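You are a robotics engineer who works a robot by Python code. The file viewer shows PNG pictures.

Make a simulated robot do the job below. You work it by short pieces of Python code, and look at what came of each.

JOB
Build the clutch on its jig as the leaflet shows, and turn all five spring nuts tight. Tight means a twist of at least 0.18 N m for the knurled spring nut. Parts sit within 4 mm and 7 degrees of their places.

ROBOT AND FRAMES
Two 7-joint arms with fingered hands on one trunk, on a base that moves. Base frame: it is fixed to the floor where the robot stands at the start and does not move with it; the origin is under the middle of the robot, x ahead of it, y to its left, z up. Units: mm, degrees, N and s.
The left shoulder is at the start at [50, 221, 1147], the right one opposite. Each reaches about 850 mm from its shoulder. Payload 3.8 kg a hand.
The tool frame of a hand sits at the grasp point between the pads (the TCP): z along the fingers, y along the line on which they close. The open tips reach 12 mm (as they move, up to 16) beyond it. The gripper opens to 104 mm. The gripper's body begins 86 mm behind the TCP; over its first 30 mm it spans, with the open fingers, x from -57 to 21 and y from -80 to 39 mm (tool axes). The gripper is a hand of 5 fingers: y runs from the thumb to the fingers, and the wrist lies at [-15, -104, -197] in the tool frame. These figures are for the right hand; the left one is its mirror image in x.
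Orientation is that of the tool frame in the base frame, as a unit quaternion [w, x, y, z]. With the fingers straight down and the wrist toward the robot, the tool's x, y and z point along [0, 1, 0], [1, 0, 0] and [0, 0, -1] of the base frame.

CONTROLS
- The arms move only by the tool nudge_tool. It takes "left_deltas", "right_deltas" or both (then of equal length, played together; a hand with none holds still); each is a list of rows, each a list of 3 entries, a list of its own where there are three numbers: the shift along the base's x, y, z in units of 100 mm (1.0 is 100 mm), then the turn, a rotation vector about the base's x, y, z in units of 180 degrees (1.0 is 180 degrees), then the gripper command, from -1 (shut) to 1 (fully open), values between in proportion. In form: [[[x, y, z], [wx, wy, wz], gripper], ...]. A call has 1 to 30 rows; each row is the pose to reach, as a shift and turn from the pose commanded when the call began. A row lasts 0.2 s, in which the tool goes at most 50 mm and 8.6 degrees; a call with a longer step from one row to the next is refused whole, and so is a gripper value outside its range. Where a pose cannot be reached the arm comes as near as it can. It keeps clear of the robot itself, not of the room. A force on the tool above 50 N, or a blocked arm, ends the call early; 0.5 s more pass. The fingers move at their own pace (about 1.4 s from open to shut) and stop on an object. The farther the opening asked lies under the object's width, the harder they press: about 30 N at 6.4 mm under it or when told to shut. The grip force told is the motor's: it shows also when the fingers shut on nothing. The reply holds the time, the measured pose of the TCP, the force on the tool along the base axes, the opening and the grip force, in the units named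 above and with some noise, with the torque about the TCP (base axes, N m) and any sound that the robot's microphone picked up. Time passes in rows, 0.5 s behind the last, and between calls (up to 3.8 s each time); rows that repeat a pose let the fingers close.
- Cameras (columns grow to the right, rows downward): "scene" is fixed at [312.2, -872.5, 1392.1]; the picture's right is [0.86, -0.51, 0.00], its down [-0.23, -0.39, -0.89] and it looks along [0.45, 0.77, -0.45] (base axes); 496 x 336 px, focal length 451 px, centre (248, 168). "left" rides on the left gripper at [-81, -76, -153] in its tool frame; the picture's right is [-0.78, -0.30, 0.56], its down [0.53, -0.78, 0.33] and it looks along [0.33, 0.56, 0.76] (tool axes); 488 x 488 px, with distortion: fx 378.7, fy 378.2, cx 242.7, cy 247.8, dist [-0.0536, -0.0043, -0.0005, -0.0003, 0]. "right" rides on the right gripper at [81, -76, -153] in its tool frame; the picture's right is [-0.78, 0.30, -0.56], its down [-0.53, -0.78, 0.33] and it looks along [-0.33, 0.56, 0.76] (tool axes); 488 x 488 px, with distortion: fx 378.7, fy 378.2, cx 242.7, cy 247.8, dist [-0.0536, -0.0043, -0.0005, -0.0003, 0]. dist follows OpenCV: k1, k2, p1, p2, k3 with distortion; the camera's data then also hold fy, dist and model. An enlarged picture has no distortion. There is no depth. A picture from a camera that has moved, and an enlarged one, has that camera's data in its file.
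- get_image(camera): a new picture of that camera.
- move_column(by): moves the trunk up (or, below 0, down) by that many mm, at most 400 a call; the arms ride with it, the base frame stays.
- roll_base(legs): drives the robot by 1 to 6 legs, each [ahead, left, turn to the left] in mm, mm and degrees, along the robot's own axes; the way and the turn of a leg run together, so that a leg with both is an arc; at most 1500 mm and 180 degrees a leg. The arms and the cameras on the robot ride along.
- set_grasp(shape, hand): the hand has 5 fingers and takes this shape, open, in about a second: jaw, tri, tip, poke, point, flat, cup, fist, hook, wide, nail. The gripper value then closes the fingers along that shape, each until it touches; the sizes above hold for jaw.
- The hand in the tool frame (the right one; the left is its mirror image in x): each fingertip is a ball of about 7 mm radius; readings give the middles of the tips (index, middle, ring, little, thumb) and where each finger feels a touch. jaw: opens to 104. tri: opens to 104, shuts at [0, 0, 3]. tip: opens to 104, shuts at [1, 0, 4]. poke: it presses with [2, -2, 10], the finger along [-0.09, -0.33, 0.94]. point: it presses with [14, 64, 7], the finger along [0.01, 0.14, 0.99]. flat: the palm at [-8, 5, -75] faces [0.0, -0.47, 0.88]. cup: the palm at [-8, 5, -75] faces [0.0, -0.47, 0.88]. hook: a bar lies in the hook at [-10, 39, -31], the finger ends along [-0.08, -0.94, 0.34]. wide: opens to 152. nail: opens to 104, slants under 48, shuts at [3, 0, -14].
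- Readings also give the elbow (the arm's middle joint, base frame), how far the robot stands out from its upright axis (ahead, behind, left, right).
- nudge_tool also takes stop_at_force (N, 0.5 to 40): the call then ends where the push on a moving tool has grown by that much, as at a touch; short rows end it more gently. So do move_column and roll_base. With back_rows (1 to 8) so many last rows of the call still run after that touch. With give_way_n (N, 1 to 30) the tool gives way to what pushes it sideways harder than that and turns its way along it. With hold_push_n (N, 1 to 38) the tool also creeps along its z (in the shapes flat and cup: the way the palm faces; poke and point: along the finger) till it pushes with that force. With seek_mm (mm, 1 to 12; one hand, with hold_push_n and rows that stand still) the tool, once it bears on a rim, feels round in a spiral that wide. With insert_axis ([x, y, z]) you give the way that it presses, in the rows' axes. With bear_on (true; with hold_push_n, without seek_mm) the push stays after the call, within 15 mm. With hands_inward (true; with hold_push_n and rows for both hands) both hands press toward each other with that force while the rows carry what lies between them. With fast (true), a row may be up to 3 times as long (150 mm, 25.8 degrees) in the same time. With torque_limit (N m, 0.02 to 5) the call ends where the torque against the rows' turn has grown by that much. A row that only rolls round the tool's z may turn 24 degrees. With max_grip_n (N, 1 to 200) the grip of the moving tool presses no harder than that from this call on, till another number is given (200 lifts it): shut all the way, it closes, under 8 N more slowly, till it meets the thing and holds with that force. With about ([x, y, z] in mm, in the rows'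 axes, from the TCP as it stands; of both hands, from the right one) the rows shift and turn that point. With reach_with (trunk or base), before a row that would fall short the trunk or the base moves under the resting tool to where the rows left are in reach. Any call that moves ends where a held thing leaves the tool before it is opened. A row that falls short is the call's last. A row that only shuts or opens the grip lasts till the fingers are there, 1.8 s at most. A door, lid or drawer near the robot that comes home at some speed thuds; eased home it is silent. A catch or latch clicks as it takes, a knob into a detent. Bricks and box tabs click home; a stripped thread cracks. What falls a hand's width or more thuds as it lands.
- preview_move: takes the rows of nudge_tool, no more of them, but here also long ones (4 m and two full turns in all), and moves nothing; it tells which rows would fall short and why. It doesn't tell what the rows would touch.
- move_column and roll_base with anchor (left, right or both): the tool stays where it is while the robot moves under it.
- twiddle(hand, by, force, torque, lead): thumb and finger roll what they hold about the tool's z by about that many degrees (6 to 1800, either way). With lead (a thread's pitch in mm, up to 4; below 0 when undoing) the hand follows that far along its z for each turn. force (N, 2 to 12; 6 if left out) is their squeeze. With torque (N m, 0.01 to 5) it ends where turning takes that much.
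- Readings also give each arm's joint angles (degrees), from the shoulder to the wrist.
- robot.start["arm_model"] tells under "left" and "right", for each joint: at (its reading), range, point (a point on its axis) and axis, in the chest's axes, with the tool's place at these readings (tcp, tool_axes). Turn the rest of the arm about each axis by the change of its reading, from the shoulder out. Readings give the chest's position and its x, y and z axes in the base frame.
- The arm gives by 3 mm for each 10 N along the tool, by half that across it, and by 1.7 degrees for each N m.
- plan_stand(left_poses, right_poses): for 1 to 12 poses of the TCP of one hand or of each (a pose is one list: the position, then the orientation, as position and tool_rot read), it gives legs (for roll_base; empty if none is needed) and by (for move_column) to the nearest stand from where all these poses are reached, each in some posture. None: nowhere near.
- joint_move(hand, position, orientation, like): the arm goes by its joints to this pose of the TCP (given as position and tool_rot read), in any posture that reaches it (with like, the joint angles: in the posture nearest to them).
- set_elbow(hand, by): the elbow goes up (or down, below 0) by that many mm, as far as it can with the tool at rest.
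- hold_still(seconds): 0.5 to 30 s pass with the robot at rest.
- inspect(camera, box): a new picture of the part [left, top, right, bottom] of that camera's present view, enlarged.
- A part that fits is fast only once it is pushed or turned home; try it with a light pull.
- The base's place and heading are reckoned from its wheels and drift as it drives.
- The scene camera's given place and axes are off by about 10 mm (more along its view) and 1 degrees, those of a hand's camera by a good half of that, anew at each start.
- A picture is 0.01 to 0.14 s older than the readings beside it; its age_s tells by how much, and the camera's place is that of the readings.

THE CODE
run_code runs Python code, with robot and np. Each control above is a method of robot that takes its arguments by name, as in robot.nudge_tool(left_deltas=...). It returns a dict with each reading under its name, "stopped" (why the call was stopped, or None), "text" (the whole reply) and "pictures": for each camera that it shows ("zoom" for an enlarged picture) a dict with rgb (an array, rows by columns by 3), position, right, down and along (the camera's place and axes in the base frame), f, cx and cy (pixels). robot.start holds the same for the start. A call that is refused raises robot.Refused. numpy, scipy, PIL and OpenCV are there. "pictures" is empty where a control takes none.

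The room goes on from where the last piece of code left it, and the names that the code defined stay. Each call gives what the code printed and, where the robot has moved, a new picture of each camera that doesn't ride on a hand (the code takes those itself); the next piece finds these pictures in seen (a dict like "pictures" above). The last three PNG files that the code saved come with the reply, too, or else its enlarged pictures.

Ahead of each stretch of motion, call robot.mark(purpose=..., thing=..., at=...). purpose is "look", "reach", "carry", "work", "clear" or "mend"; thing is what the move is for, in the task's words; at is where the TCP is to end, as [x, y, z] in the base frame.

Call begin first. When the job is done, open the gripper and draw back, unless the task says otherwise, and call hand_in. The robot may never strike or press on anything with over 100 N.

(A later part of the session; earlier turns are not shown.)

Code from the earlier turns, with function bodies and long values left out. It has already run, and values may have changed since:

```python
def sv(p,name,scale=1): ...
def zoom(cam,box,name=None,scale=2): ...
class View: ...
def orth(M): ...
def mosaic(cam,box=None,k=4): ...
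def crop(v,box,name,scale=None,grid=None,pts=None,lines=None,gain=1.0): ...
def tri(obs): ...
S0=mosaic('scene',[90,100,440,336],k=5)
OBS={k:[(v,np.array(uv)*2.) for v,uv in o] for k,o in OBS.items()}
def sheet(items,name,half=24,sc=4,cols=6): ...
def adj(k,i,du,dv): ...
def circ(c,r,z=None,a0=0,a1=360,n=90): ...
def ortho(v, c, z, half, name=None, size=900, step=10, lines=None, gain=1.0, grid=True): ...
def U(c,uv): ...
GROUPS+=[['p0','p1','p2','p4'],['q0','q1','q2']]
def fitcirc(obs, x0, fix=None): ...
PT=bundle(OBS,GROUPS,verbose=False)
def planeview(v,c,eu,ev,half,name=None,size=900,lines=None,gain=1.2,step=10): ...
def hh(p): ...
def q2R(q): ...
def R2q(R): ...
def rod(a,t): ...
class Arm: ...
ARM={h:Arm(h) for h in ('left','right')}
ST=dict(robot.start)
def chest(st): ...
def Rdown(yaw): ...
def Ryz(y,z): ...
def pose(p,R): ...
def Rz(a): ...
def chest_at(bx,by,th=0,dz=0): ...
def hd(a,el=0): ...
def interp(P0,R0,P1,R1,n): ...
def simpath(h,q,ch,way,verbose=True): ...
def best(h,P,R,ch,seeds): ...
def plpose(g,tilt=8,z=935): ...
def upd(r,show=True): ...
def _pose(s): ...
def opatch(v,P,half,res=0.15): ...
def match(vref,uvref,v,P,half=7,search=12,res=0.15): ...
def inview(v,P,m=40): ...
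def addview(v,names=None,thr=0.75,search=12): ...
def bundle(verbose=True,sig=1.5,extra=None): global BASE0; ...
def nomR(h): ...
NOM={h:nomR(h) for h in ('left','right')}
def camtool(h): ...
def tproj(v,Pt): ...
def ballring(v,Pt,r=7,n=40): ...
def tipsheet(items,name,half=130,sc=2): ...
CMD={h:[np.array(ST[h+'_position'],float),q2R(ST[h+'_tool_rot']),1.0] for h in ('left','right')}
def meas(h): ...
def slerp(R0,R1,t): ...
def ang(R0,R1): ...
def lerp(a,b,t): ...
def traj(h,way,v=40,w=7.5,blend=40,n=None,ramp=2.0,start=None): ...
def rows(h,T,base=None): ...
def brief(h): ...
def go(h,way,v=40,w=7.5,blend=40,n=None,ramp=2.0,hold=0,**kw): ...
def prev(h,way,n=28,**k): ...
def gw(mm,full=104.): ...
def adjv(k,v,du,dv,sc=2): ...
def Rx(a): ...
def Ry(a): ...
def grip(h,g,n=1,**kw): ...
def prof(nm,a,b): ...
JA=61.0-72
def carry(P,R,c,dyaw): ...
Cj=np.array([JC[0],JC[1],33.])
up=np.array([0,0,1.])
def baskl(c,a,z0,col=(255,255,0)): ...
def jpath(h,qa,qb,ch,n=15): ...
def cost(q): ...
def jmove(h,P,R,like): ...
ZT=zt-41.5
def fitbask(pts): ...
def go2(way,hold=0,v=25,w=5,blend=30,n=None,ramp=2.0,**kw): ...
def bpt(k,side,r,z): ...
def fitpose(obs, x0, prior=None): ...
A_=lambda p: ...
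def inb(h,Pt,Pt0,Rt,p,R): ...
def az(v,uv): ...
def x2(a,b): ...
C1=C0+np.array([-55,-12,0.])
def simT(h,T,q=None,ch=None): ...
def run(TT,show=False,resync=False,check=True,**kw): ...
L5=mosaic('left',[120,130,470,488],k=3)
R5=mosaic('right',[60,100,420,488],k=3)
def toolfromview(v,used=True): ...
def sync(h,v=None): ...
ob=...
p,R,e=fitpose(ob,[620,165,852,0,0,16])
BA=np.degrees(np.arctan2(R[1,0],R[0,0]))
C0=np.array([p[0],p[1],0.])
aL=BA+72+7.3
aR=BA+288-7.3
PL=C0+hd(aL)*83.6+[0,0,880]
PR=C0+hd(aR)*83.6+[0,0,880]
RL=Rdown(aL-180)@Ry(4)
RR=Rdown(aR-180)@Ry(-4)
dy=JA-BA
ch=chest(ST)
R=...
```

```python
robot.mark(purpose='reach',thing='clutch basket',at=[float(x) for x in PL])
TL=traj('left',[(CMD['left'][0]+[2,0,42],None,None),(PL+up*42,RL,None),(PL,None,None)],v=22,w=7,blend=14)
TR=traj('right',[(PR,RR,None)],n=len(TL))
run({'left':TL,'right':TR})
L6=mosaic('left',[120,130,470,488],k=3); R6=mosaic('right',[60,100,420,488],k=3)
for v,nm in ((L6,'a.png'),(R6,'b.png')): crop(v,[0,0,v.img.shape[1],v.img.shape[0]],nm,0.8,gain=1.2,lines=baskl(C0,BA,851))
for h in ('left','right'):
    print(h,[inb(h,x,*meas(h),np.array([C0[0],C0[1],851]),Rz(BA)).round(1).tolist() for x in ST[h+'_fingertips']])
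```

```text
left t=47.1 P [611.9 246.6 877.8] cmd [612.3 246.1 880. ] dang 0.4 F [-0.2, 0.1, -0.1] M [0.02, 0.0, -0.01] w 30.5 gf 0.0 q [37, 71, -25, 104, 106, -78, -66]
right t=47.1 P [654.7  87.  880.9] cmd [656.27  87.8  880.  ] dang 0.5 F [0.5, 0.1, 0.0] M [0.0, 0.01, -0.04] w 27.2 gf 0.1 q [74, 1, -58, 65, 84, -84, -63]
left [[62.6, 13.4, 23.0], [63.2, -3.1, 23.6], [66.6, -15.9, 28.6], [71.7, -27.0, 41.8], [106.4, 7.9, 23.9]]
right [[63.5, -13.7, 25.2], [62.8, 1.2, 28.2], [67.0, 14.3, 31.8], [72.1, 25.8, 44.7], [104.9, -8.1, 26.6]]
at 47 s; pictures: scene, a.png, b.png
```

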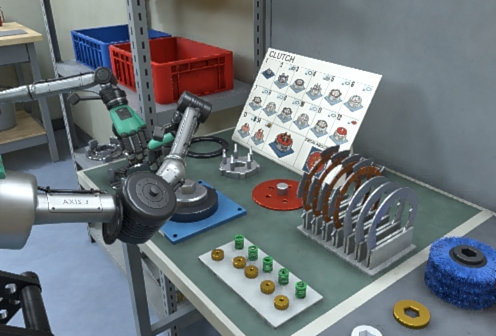

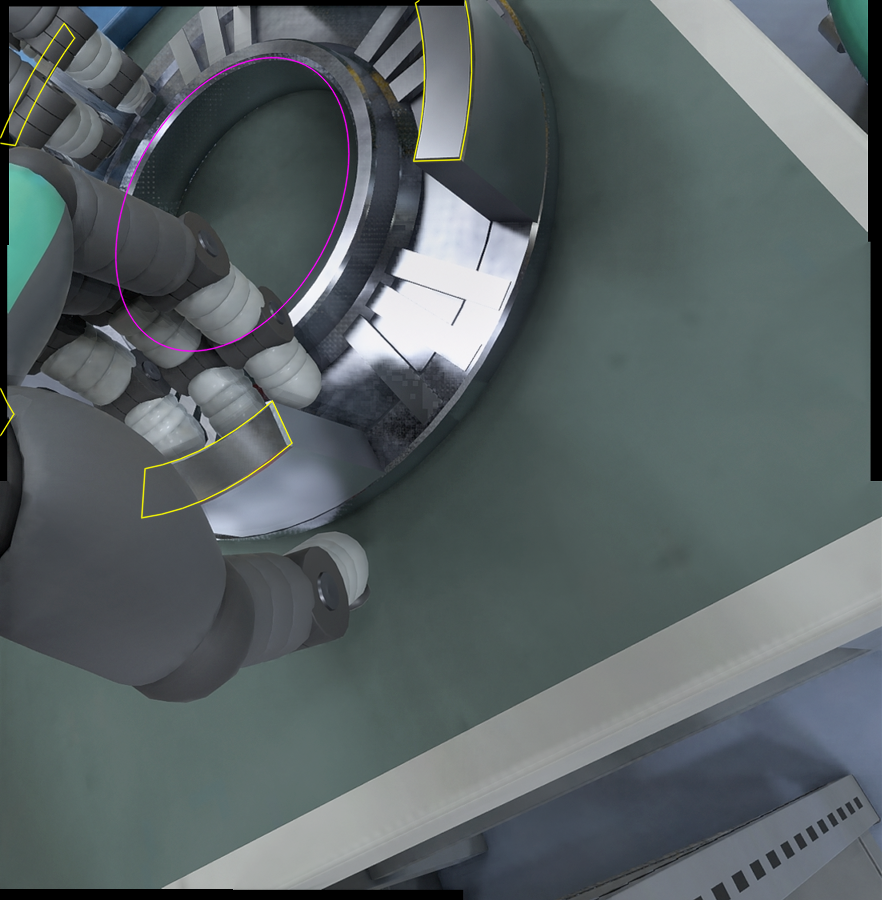

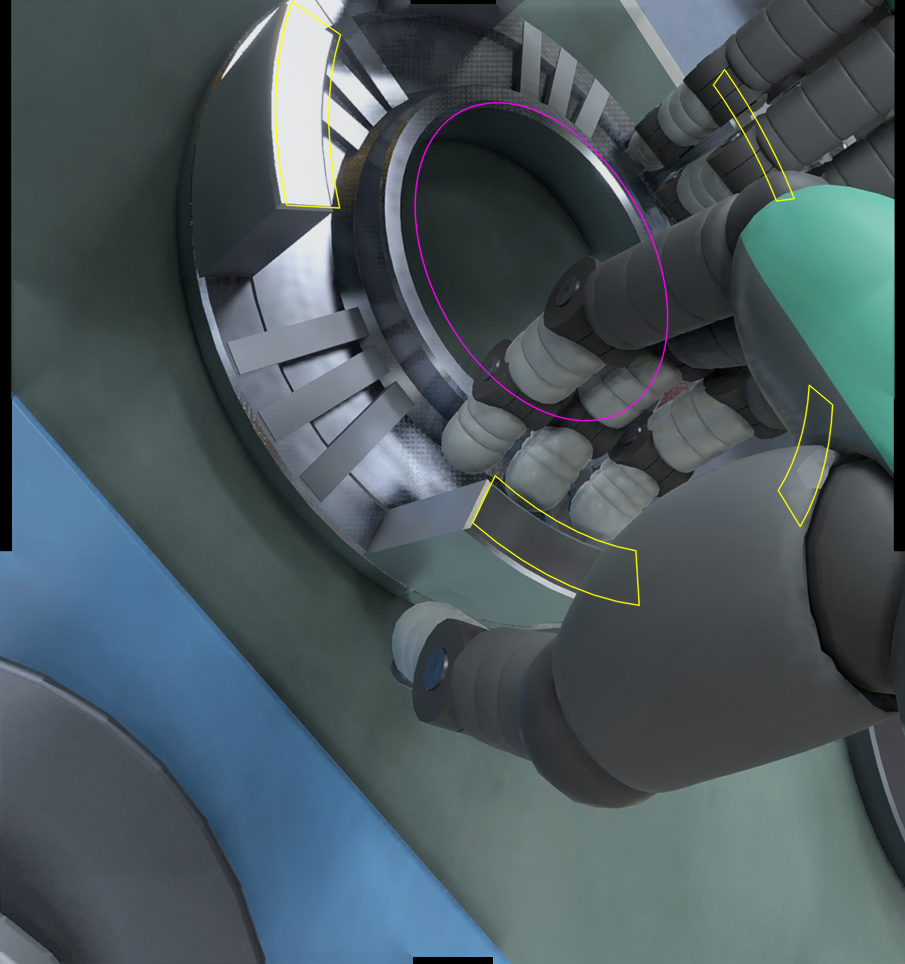

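```python
run({h:[(CMD[h][0],CMD[h][1],-1)]*4 for h in ('left','right')})
print(ST['left_fingertips'],ST['right_fingertips'])
if min(ST['left_grasp_force'],ST['right_grasp_force'])>25:
    OBJ=[C0.copy(),np.eye(3),-1.]; REL={h:(CMD[h][0]-C0,CMD[h][1].copy()) for h in ('left','right')}
    robot.mark(purpose='carry',thing='clutch basket',at=[683,28,913])
    go2([(C0+up*25,None,None)],v=7,hold=2)
    print(ST['left_fingertips'],ST['right_fingertips'])
L6=mosaic('left',[120,130,470,488],k=3); R6=mosaic('right',[60,100,420,488],k=3)
for v,nm in ((L6,'a.png'),(R6,'b.png')): crop(v,[0,0,v.img.shape[1],v.img.shape[0]],nm,0.8,gain=1.2,lines=baskl(C0,BA,851+23))
```

```text
> left_mean force: [-0.4, -1.03, 0.04]
  > left_touch: [[-7.0, 8.3, 4.5], [12.2, 10.2, 3.7], [27.4, 12.2, 0.0], -, [0.3, -2.2, 1.7]]
  > right_mean force: [-0.83, -0.44, 0.6]
  > right_touch: [[6.9, 5.1, 4.4], [-11.6, 6.6, 4.2], [-27.9, 9.2, -0.8], -, [-0.6, -6.2, 3.1]]
left t=49.7 P [612.  246.4 877.6] cmd [612.3 246.1 880. ] dang 0.3 F [0.5, 0.3, -1.1] M [-0.02, 0.01, -0.14] w 6.6 gf 29.7 q [37, 71, -25, 104, 106, -78, -67]
right t=49.7 P [654.4  86.7 880.5] cmd [656.27  87.8  880.  ] dang 0.4 F [-1.7, -2.3, 0.8] M [0.04, 0.01, 0.18] w 4.5 gf 29.2 q [74, 1, -58, 66, 84, -84, -63]
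[[-7.7, 11.3, 4.0], [10.9, 14.8, 4.1], [26.5, 16.6, -0.2], [42.6, 8.9, -12.5], [0.1, -8.2, 0.7]] [[5.9, 9.6, 3.7], [-12.1, 11.8, 4.3], [-28.4, 13.7, 0.1], [-42.8, 7.0, -12.5], [0.4, -10.2, 3.2]]
  > left_mean force: [1.08, -2.08, -10.24]
  > left_touch: [[-2.8, 7.8, 4.3], [12.5, 10.6, 3.9], [27.6, 12.0, 0.0], -, [0.8, -3.6, 2.7]]
  > right_mean force: [-1.04, 2.17, -9.06]
  > right_touch: [[6.1, 5.5, 4.2], [-12.1, 6.7, 3.6], [-27.9, 8.2, 0.4], -, [0.3, -6.4, 3.1]]
left t=51.5 P [612.9 247.7 904.5] cmd [612.3 246.1 905. ] dang 0.4 F [0.6, -2.4, -9.6] M [-0.02, -0.09, -0.2] w 6.2 gf 29.9 q [39, 71, -24, 105, 107, -81, -64]
right t=51.5 P [658.3  88.3 905.6] cmd [656.27  87.8  905.  ] dang 0.6 F [-0.7, 1.8, -9.8] M [0.11, -0.14, 0.21] w 3.8 gf 30.5 q [76, 0, -57, 66, 85, -85, -62]
[[-2.9, 11.9, 3.7], [11.8, 14.8, 3.7], [26.5, 16.6, -0.2], [42.6, 8.9, -12.5], [1.5, -7.6, 2.2]] [[5.9, 9.6, 3.7], [-12.1, 11.8, 4.3], [-28.4, 13.7, 0.1], [-42.8, 7.0, -12.5], [-0.5, -10.6, 2.7]]
at 52 s; pictures: scene, a.png, b.png
```

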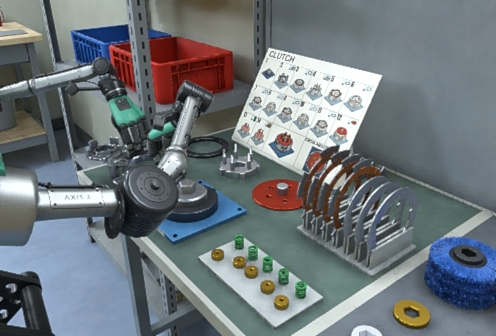

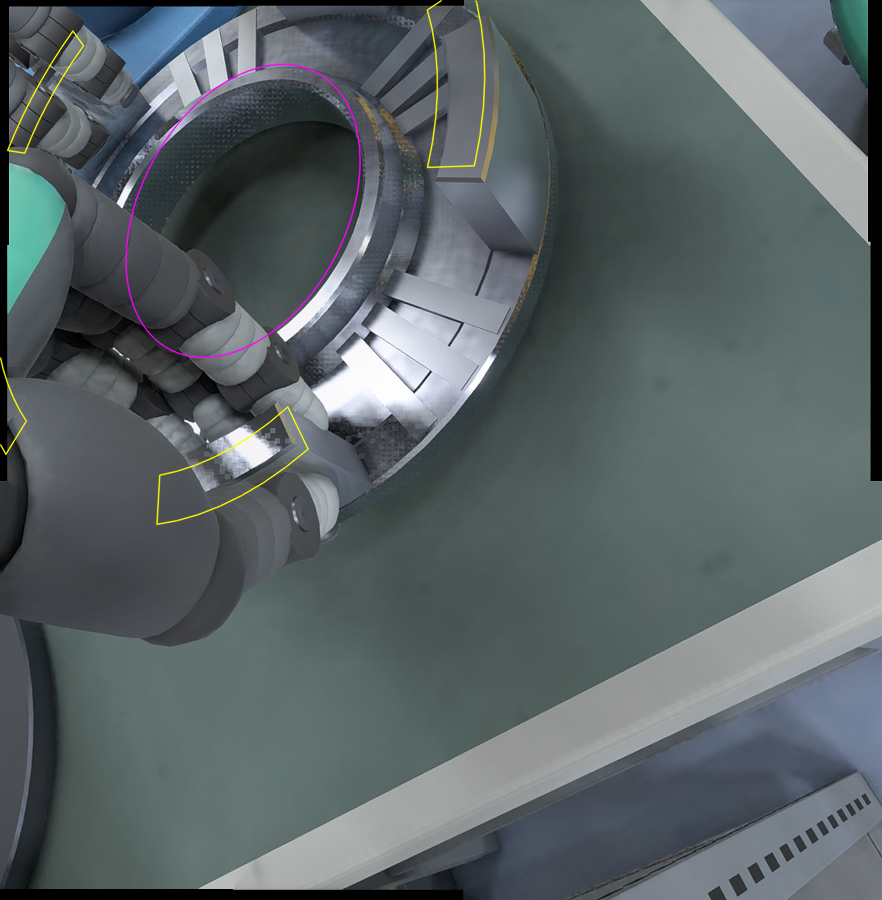

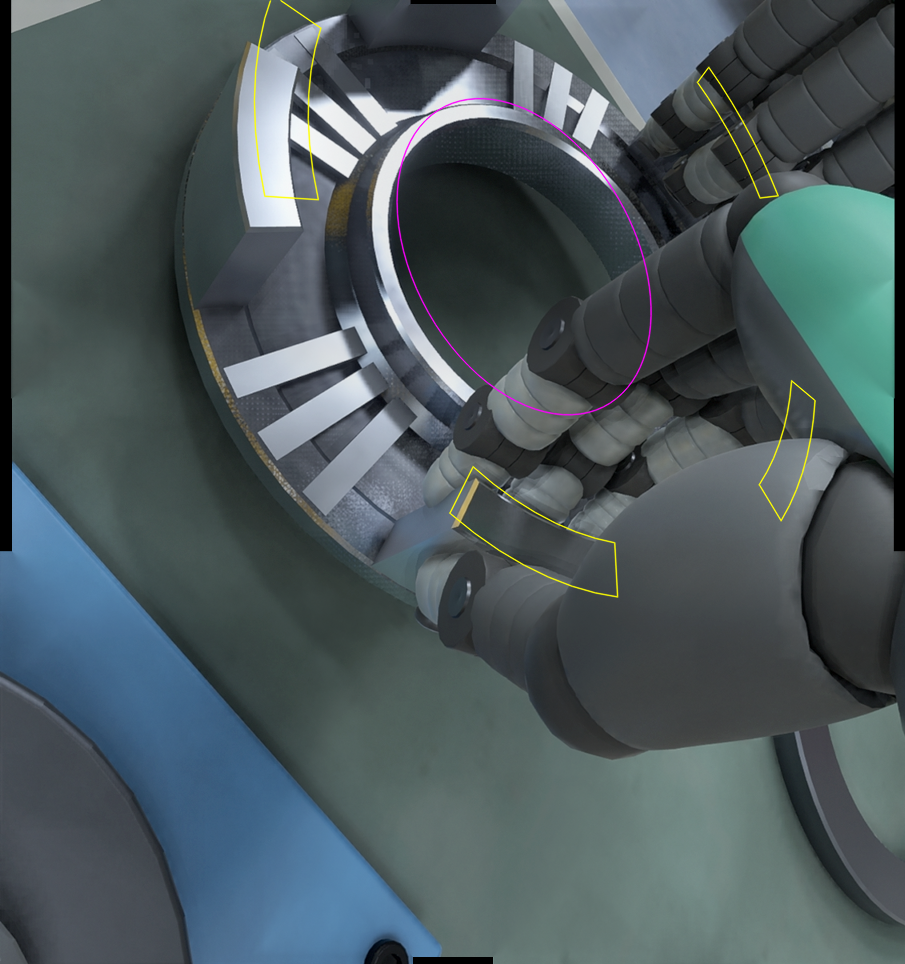

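```python
ob=[(L6,A_((279,403)),bpt(1,1,78,41.5)),(L6,A_((297,441)),bpt(1,1,89,41.5)),(L6,A_((437,180)),bpt(2,-1,78,41.5)),(L6,A_((487,181)),bpt(2,-1,89,41.5)),(L6,A_((535,254)),bpt(2,-1,89,7.5)),(L6,A_((370,492)),bpt(1,1,89,7.5)),
(R6,A_((245,227)),bpt(3,1,89,41.5)),(R6,A_((301,226)),bpt(3,1,78,41.5)),(R6,A_((195,308)),bpt(3,1,89,7.5)),(R6,A_((247,42)),bpt(3,-1,89,41.5)),(R6,A_((297,67)),bpt(3,-1,78,41.5)),(R6,A_((476,480)),bpt(4,-1,78,41.5)),(R6,A_((454,528)),bpt(4,-1,89,41.5)),(R6,A_((374,562)),bpt(4,-1,89,7.5))]
p,R,e=fitpose(ob,[620,165,872,0,0,16]); print(p,R[:,2],np.degrees(np.arccos(R[2,2])),np.degrees(np.arctan2(R[1,0],R[0,0])),e)
rim=p+circ([0,0,0],89.3)@R.T; print(rim[:,2].min())
for h,v in (('left',L6),('right',R6)):
    print(h,[inb(h,x,*toolfromview(v),p,R).round(1).tolist() for x in ST[h+'_fingertips']])
JC=(PT['jB']+PT['jD'])/2; print(JC,PT['q0'],PT['p0'])
```

```text
[626.64 163.92 875.09] [-0.15 -0.05  0.99] 8.989694561376519 15.667310771053165 [0.38 0.52 0.23 0.65 0.19 1.64 0.2  0.18 0.25 0.08 0.1  1.18 1.31 0.17]
861.1410606822836
left [[73.6, 11.2, 24.0], [71.1, -0.5, 23.0], [73.0, -12.4, 25.8], [87.3, -21.2, 36.6], [93.0, 7.6, 24.5]]
right [[73.8, -12.7, 26.6], [72.0, 1.4, 24.6], [74.6, 14.3, 27.6], [87.5, 22.0, 38.8], [93.6, -7.6, 26.5]]
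[653.88 -50.98 862.5 ] [635.7  -59.13 902.42] [636.2  -59.49 921.15]
at 52 s; pictures: none, as the robot has not moved
```

```python
OBJ=[p.copy(),R.copy(),-1.]; REL={h:(R.T@(CMD[h][0]-p),R.T@CMD[h][1]) for h in ('left','right')}
ZJ=PT['q0'][2]-19.5   # seat
go2([(np.r_[p[:2]+[0,-5],935],Rz(10),None),(np.r_[JC[:2]+[0,10],955],Rz(JA),None),(np.r_[JC[:2],940],None,None)],v=20,w=3,blend=25,ramp=3,hold=2)
print(ST['left_fingertips'],ST['right_fingertips'])
L7=mosaic('left',[120,130,470,488],k=3); R7=mosaic('right',[60,100,420,488],k=3)
for v,nm in ((L7,'a.png'),(R7,'b.png')): crop(v,[0,0,v.img.shape[1],v.img.shape[0]],nm,0.8,gain=1.2,lines=baskl(JC,JA,940))
```

```text
> left_mean force: [0.23, -3.15, -10.0]
  > left_touch: [[-5.1, 8.1, 4.2], [11.4, 10.2, 2.9], [29.0, 12.3, -1.0], -, [0.2, -2.9, 3.3]]
  > right_mean force: [0.07, 3.09, -9.83]
  > right_touch: [[4.5, 5.3, 3.8], [-11.9, 7.1, 3.7], [-27.6, 8.3, 0.5], -, [-1.8, -6.5, 3.3]]
left t=55.8 P [683.1  27.2 966.1] cmd [682.47  28.24 967.58] dang 0.3 F [-0.5, -3.9, -10.4] M [-0.03, -0.17, -0.16] w 6.2 gf 30.2 q [79, 24, -48, 71, 99, -104, -64]
right t=55.8 P [ 651.4 -134.   967.7] cmd [ 650.72 -132.95  968.94] dang 0.4 F [0.4, 2.7, -9.2] M [0.07, -0.1, 0.24] w 3.6 gf 29.3 q [69, 35, -41, 94, 94, -93, -37]
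[[-5.3, 12.2, 4.5], [10.7, 13.9, 4.1], [28.0, 17.3, -0.4], [42.6, 8.9, -12.5], [-0.2, -8.1, 2.5]] [[5.2, 9.3, 4.1], [-12.0, 10.9, 3.8], [-28.4, 13.7, 0.1], [-42.8, 7.0, -12.5], [-1.9, -10.2, 3.6]]
at 56 s; pictures: scene, a.png, b.png
```

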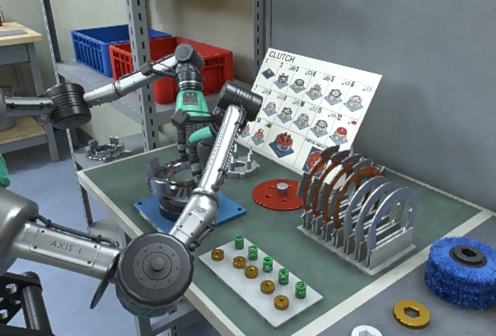

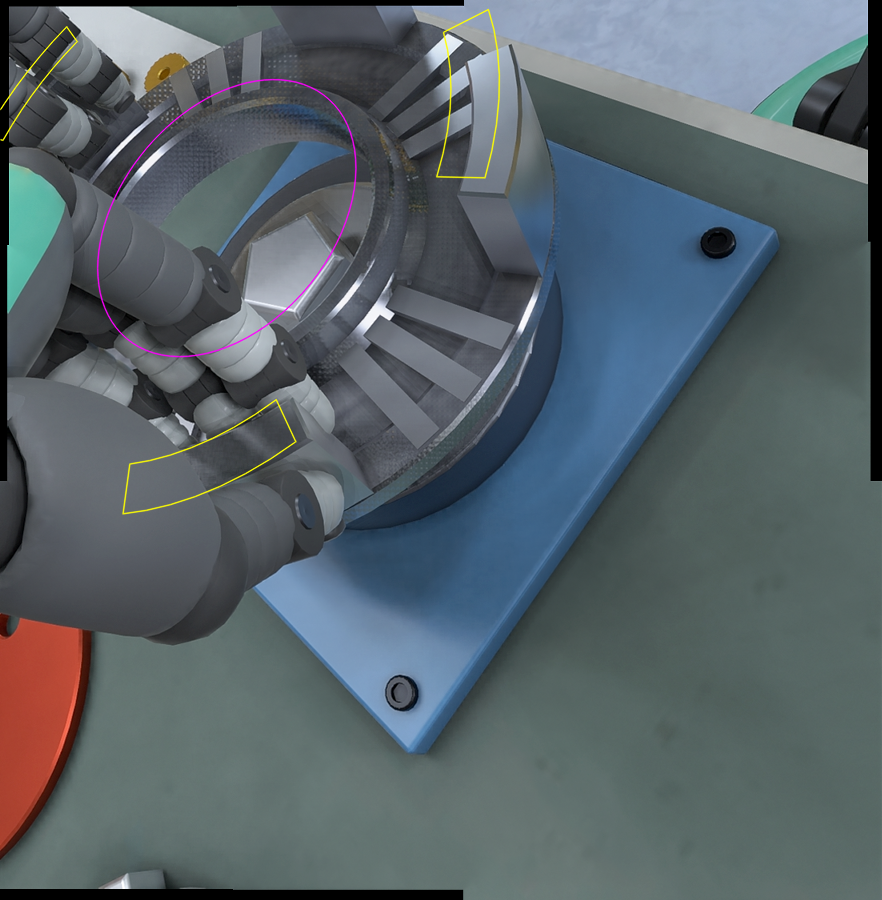

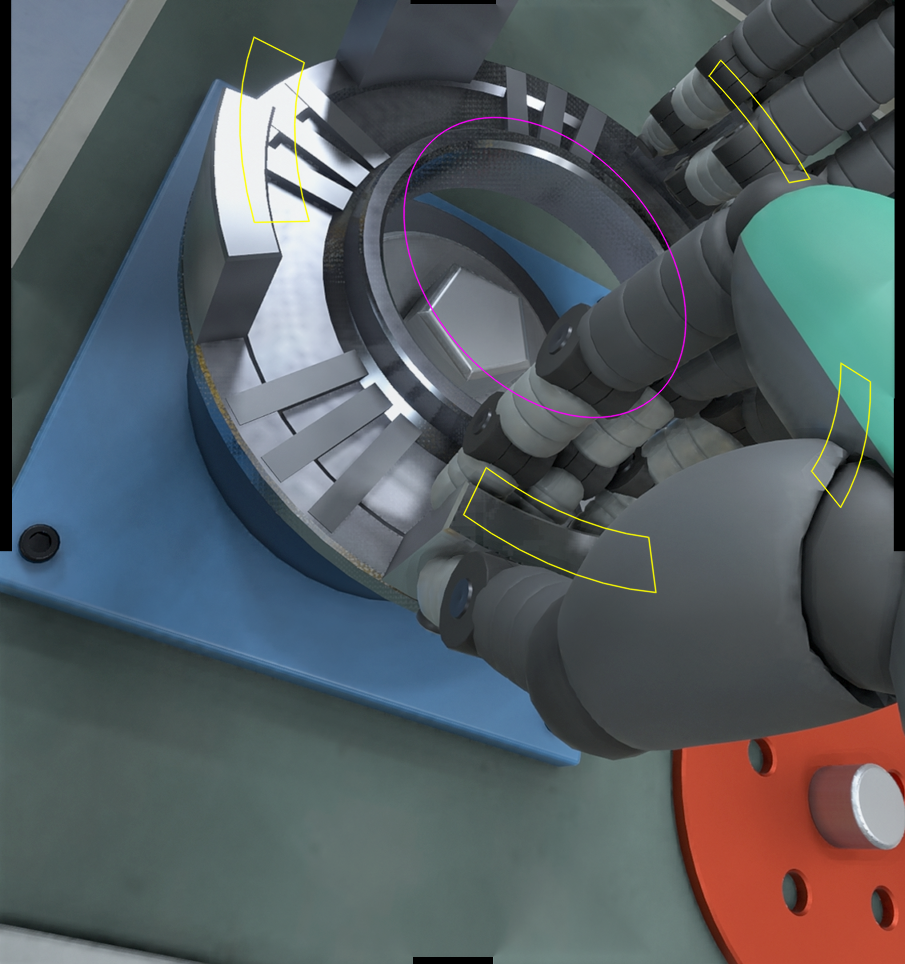

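```python
OBS['jA'].append((L7,A_((399,692)))); OBS['jD'].append((L7,A_((717,241))))
OBS['jC']=[(S0,np.array([426.,678.])),(R7,A_((38,542)))]; GROUPS[0].append('jC')
OBS['rh1'].append((R7,A_((762,756)))); OBS['rh2'].append((R7,A_((795,891)))) if False else None
OBS['rh1'].pop()
sheet([('jA',L7,OBS['jA'][-1][1]),('jD',L7,OBS['jD'][-1][1]),('jC',R7,OBS['jC'][1][1]),('jC',S0,OBS['jC'][0][1])],'a.png',half=32,sc=4,cols=4)
for k in ('jA','jD'): print(k,L7.onz(OBS[k][-1][1],PT[k][2])-PT[k])
print(R7.onz(OBS['jC'][1][1],PT['jA'][2])-(PT['jB']+PT['jD']-PT['jA']))
ob=[(L7,A_((287,400)),bpt(1,1,78,41.5)),(L7,A_((307,438)),bpt(1,1,89,41.5)),(L7,A_((458,193)),bpt(2,-1,78,41.5)),(L7,A_((508,196)),bpt(2,-1,89,41.5)),(L7,A_((539,275)),bpt(2,-1,89,7.5)),(L7,A_((373,490)),bpt(1,1,89,7.5)),(L7,A_((512,45)),bpt(2,1,89,41.5)),(L7,A_((467,60)),bpt(2,1,78,41.5)),
(R7,A_((226,255)),bpt(3,1,89,41.5)),(R7,A_((281,253)),bpt(3,1,78,41.5)),(R7,A_((196,344)),bpt(3,1,89,7.5)),(R7,A_((226,88)),bpt(3,-1,89,41.5)),(R7,A_((470,484)),bpt(4,-1,78,41.5)),(R7,A_((450,529)),bpt(4,-1,89,41.5)),(R7,A_((384,575)),bpt(4,-1,89,7.5))]
p,R,e=fitpose(ob,[654,-51,940,0,0,-11]); print(p,R[:,2],np.degrees(np.arccos(R[2,2])),np.degrees(np.arctan2(R[1,0],R[0,0])),e)
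for h,v in (('left',L7),('right',R7)):
    print(h,[inb(h,x,*toolfromview(v),p,R).round(1).tolist() for x in ST[h+'_fingertips']])
```

```text
jA [ 0.06 -1.28  0.  ]
jD [-0.26 -0.89  0.  ]
[-1.04 -0.37 -0.07]
[657.18 -52.83 934.86] [-0.11  0.02  0.99] 6.707549357395109 -10.498594722612413 [1.29 1.07 0.16 0.57 0.18 0.24 0.79 0.68 0.81 0.28 0.54 0.38 1.38 1.26 0.26]
left [[74.3, 12.7, 26.3], [72.6, 0.4, 23.7], [73.6, -13.9, 25.0], [88.7, -21.9, 33.5], [94.3, 8.2, 26.0]]
right [[74.2, -13.3, 29.1], [72.9, -0.0, 26.0], [74.5, 13.2, 26.5], [88.1, 21.6, 35.7], [93.4, -7.9, 27.3]]
at 56 s; pictures: a.png
```

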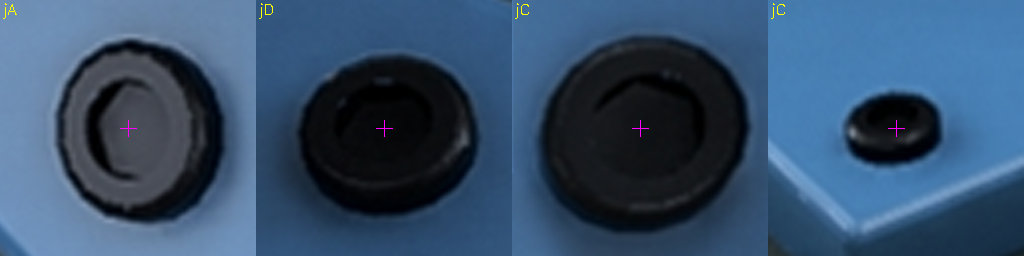

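```python
adjv('jC',R7,8,-5,4); adjv('jC',S0,-3,-7,4); adjv('jD',L7,0,-8,4)
JC[:2]=[653.6,-51.7]
OBJ=[p.copy(),R.copy(),-1.]; REL={h:(R.T@(CMD[h][0]-p),R.T@CMD[h][1]) for h in ('left','right')}
r=go2([(np.r_[JC[:2],920],Rz(-0.5)@R,None),(np.r_[JC[:2],893],None,None)],v=5,blend=5,ramp=1,stop_at_force=6)
L7b=mosaic('left',[120,130,470,488],k=3); R7b=mosaic('right',[60,100,420,488],k=3)
for v,nm in ((L7b,'a.png'),(R7b,'b.png')): crop(v,[0,0,v.img.shape[1],v.img.shape[0]],nm,0.8,gain=1.2,lines=baskl(JC,JA,883))
```

```text
> left_touch: [[-5.3, 7.9, 4.6], [12.2, 9.3, 3.9], [28.8, 12.1, -1.3], -, [0.7, -3.1, 2.6]]
  > right_touch: [[6.0, 4.0, 3.4], [-13.0, 6.7, 4.1], [-27.2, 8.5, 0.0], -, [0.1, -5.8, 3.5]]
left t=58.2 P [680.3  29.2 925.5] cmd [679.59  29.15 925.72] dang 0.2 F [0.5, -2.7, -9.0] M [0.0, -0.09, -0.15] w 6.2 gf 29.8 q [75, 25, -49, 73, 98, -101, -66]
right t=58.2 P [ 649.4 -132.8  927.7] cmd [ 646.43 -131.76  927.08] dang 0.4 F [0.9, 2.1, -8.3] M [0.04, -0.1, 0.22] w 3.6 gf 30.3 q [64, 36, -42, 96, 92, -89, -39]
at 58 s; pictures: scene, a.png, b.png
```

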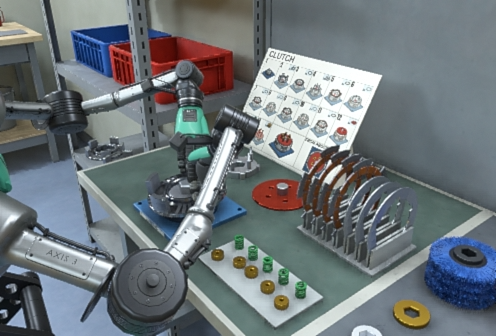

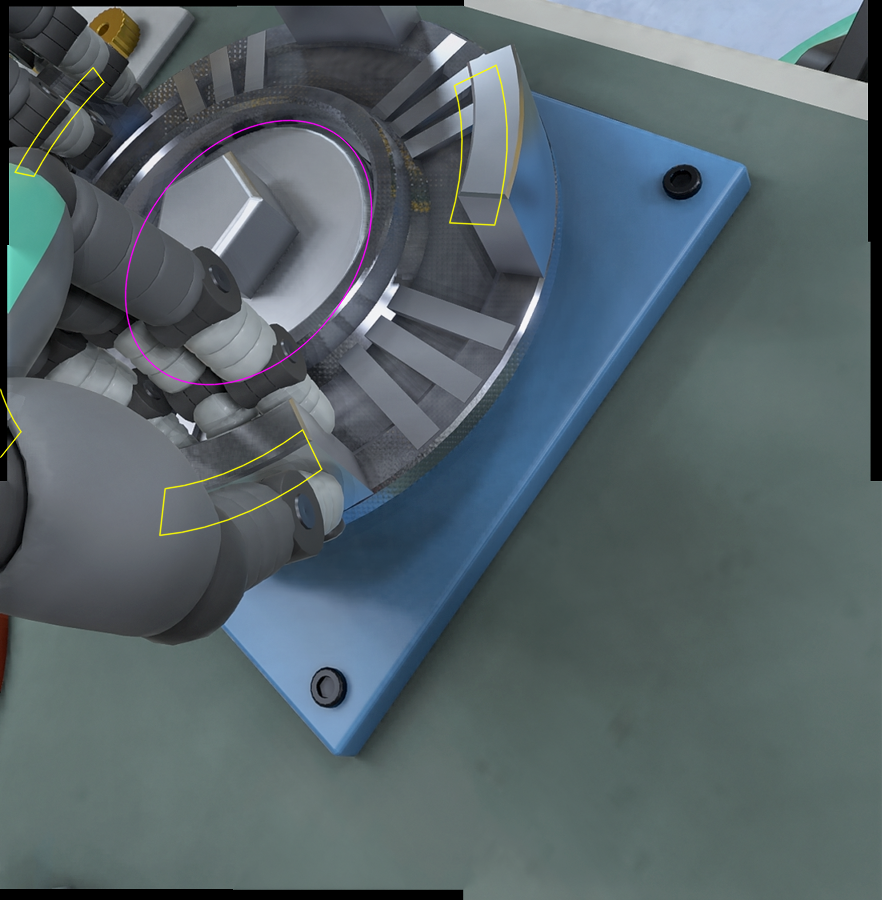

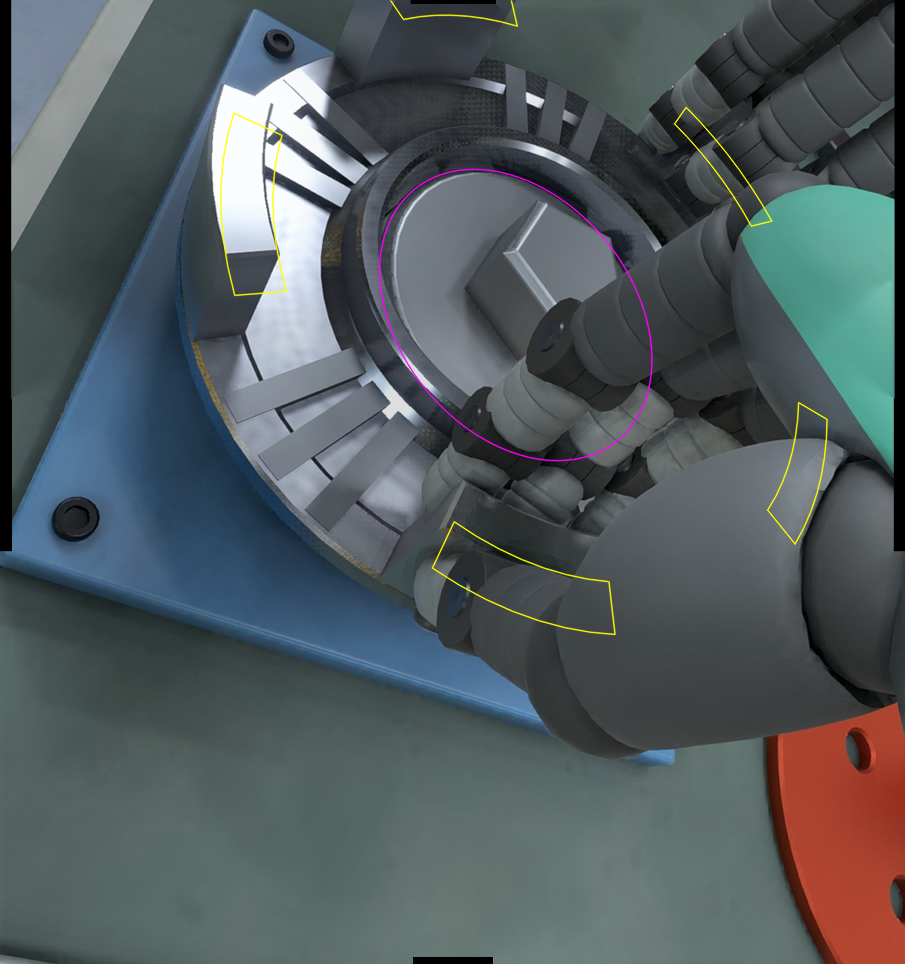

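```python
r=go2([(np.r_[JC[:2],880.5],Rz(JA),None)],n=8,ramp=1,hold=2)
L7b=mosaic('left',[120,130,470,488],k=3); R7b=mosaic('right',[60,100,420,488],k=3)
for v,nm in ((L7b,'a.png'),(R7b,'b.png')): crop(v,[0,0,v.img.shape[1],v.img.shape[0]],nm,0.8,gain=1.2,lines=baskl(JC,JA,883))
```

```text
> left_mean force: [-0.12, -0.25, 0.14]
  > left_touch: [[-4.7, 6.4, 3.4], [11.9, 9.2, 3.3], [29.2, 12.1, -0.7], -, [0.5, -3.2, 3.1]]
  > right_mean force: [1.85, 0.35, 2.9]
  > right_touch: [[5.4, 3.5, 4.1], [-11.9, 7.0, 3.4], [-27.4, 8.9, 0.2], -, [0.8, -6.8, 2.9]]
left t=60.3 P [683.   27.8 914.8] cmd [683.27  28.43 911.83] dang 0.5 F [-0.6, -0.7, 1.0] M [-0.08, -0.09, -0.2] w 6.2 gf 30.6 q [77, 20, -51, 62, 99, -105, -68]
right t=60.3 P [ 651.4 -132.7  918.3] cmd [ 650.28 -132.51  913.38] dang 0.4 F [1.8, 1.1, 4.2] M [0.04, -0.11, 0.16] w 3.7 gf 30.1 q [65, 33, -43, 89, 95, -92, -40]
at 60 s; pictures: scene, a.png, b.png
```

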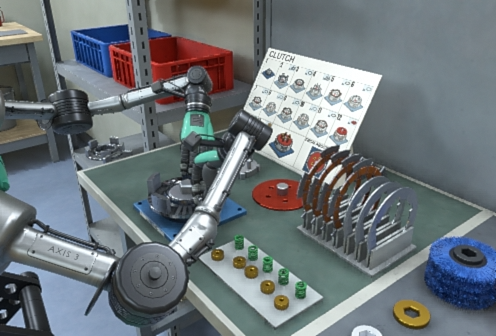

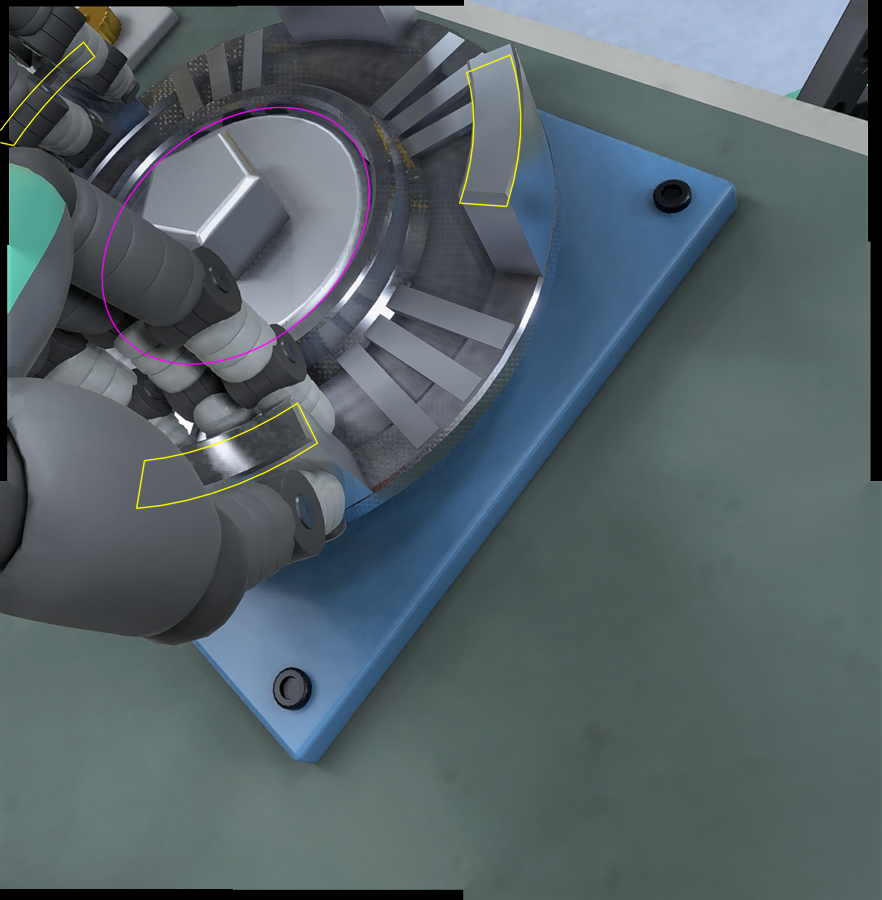

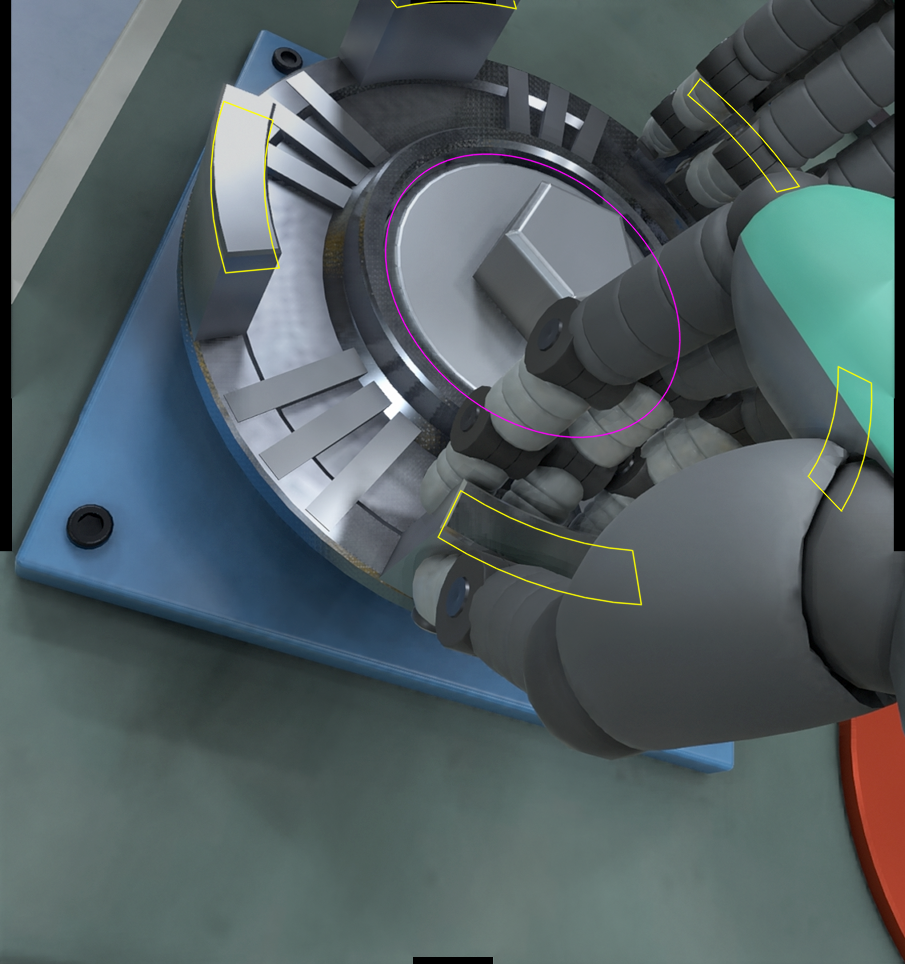

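```python
robot.mark(purpose='clear',thing='clutch basket',at=[683,28,975])
run({'left':[(CMD['left'][0]+up*1.5,CMD['left'][1],gw(26,152))]*4,'right':[(CMD['right'][0]+up*2,CMD['right'][1],gw(26))]*4})
L8=mosaic('left',[120,130,470,488],k=3); R8=mosaic('right',[60,100,420,488],k=3)
for v,nm in ((L8,'a.png'),(R8,'b.png')): crop(v,[0,0,v.img.shape[1],v.img.shape[0]],nm,1.0,gain=1.2)
```

```text
> left_mean force: [-0.21, -0.51, 0.83]
  > right_mean force: [0.46, 0.2, 1.13]
left t=61.6 P [683.4  27.6 914.5] cmd [683.27  28.43 913.33] dang 0.4 F [-0.5, 0.9, -0.3] M [0.0, -0.02, 0.0] w 27.5 gf 0.0 q [76, 21, -51, 62, 99, -105, -68]
right t=61.6 P [ 649.6 -134.   915.9] cmd [ 650.28 -132.51  915.38] dang 0.3 F [-0.3, 1.4, 0.0] M [0.0, -0.02, -0.02] w 24.6 gf 0.0 q [64, 33, -43, 89, 94, -92, -40]
at 62 s; pictures: scene, a.png, b.png
```

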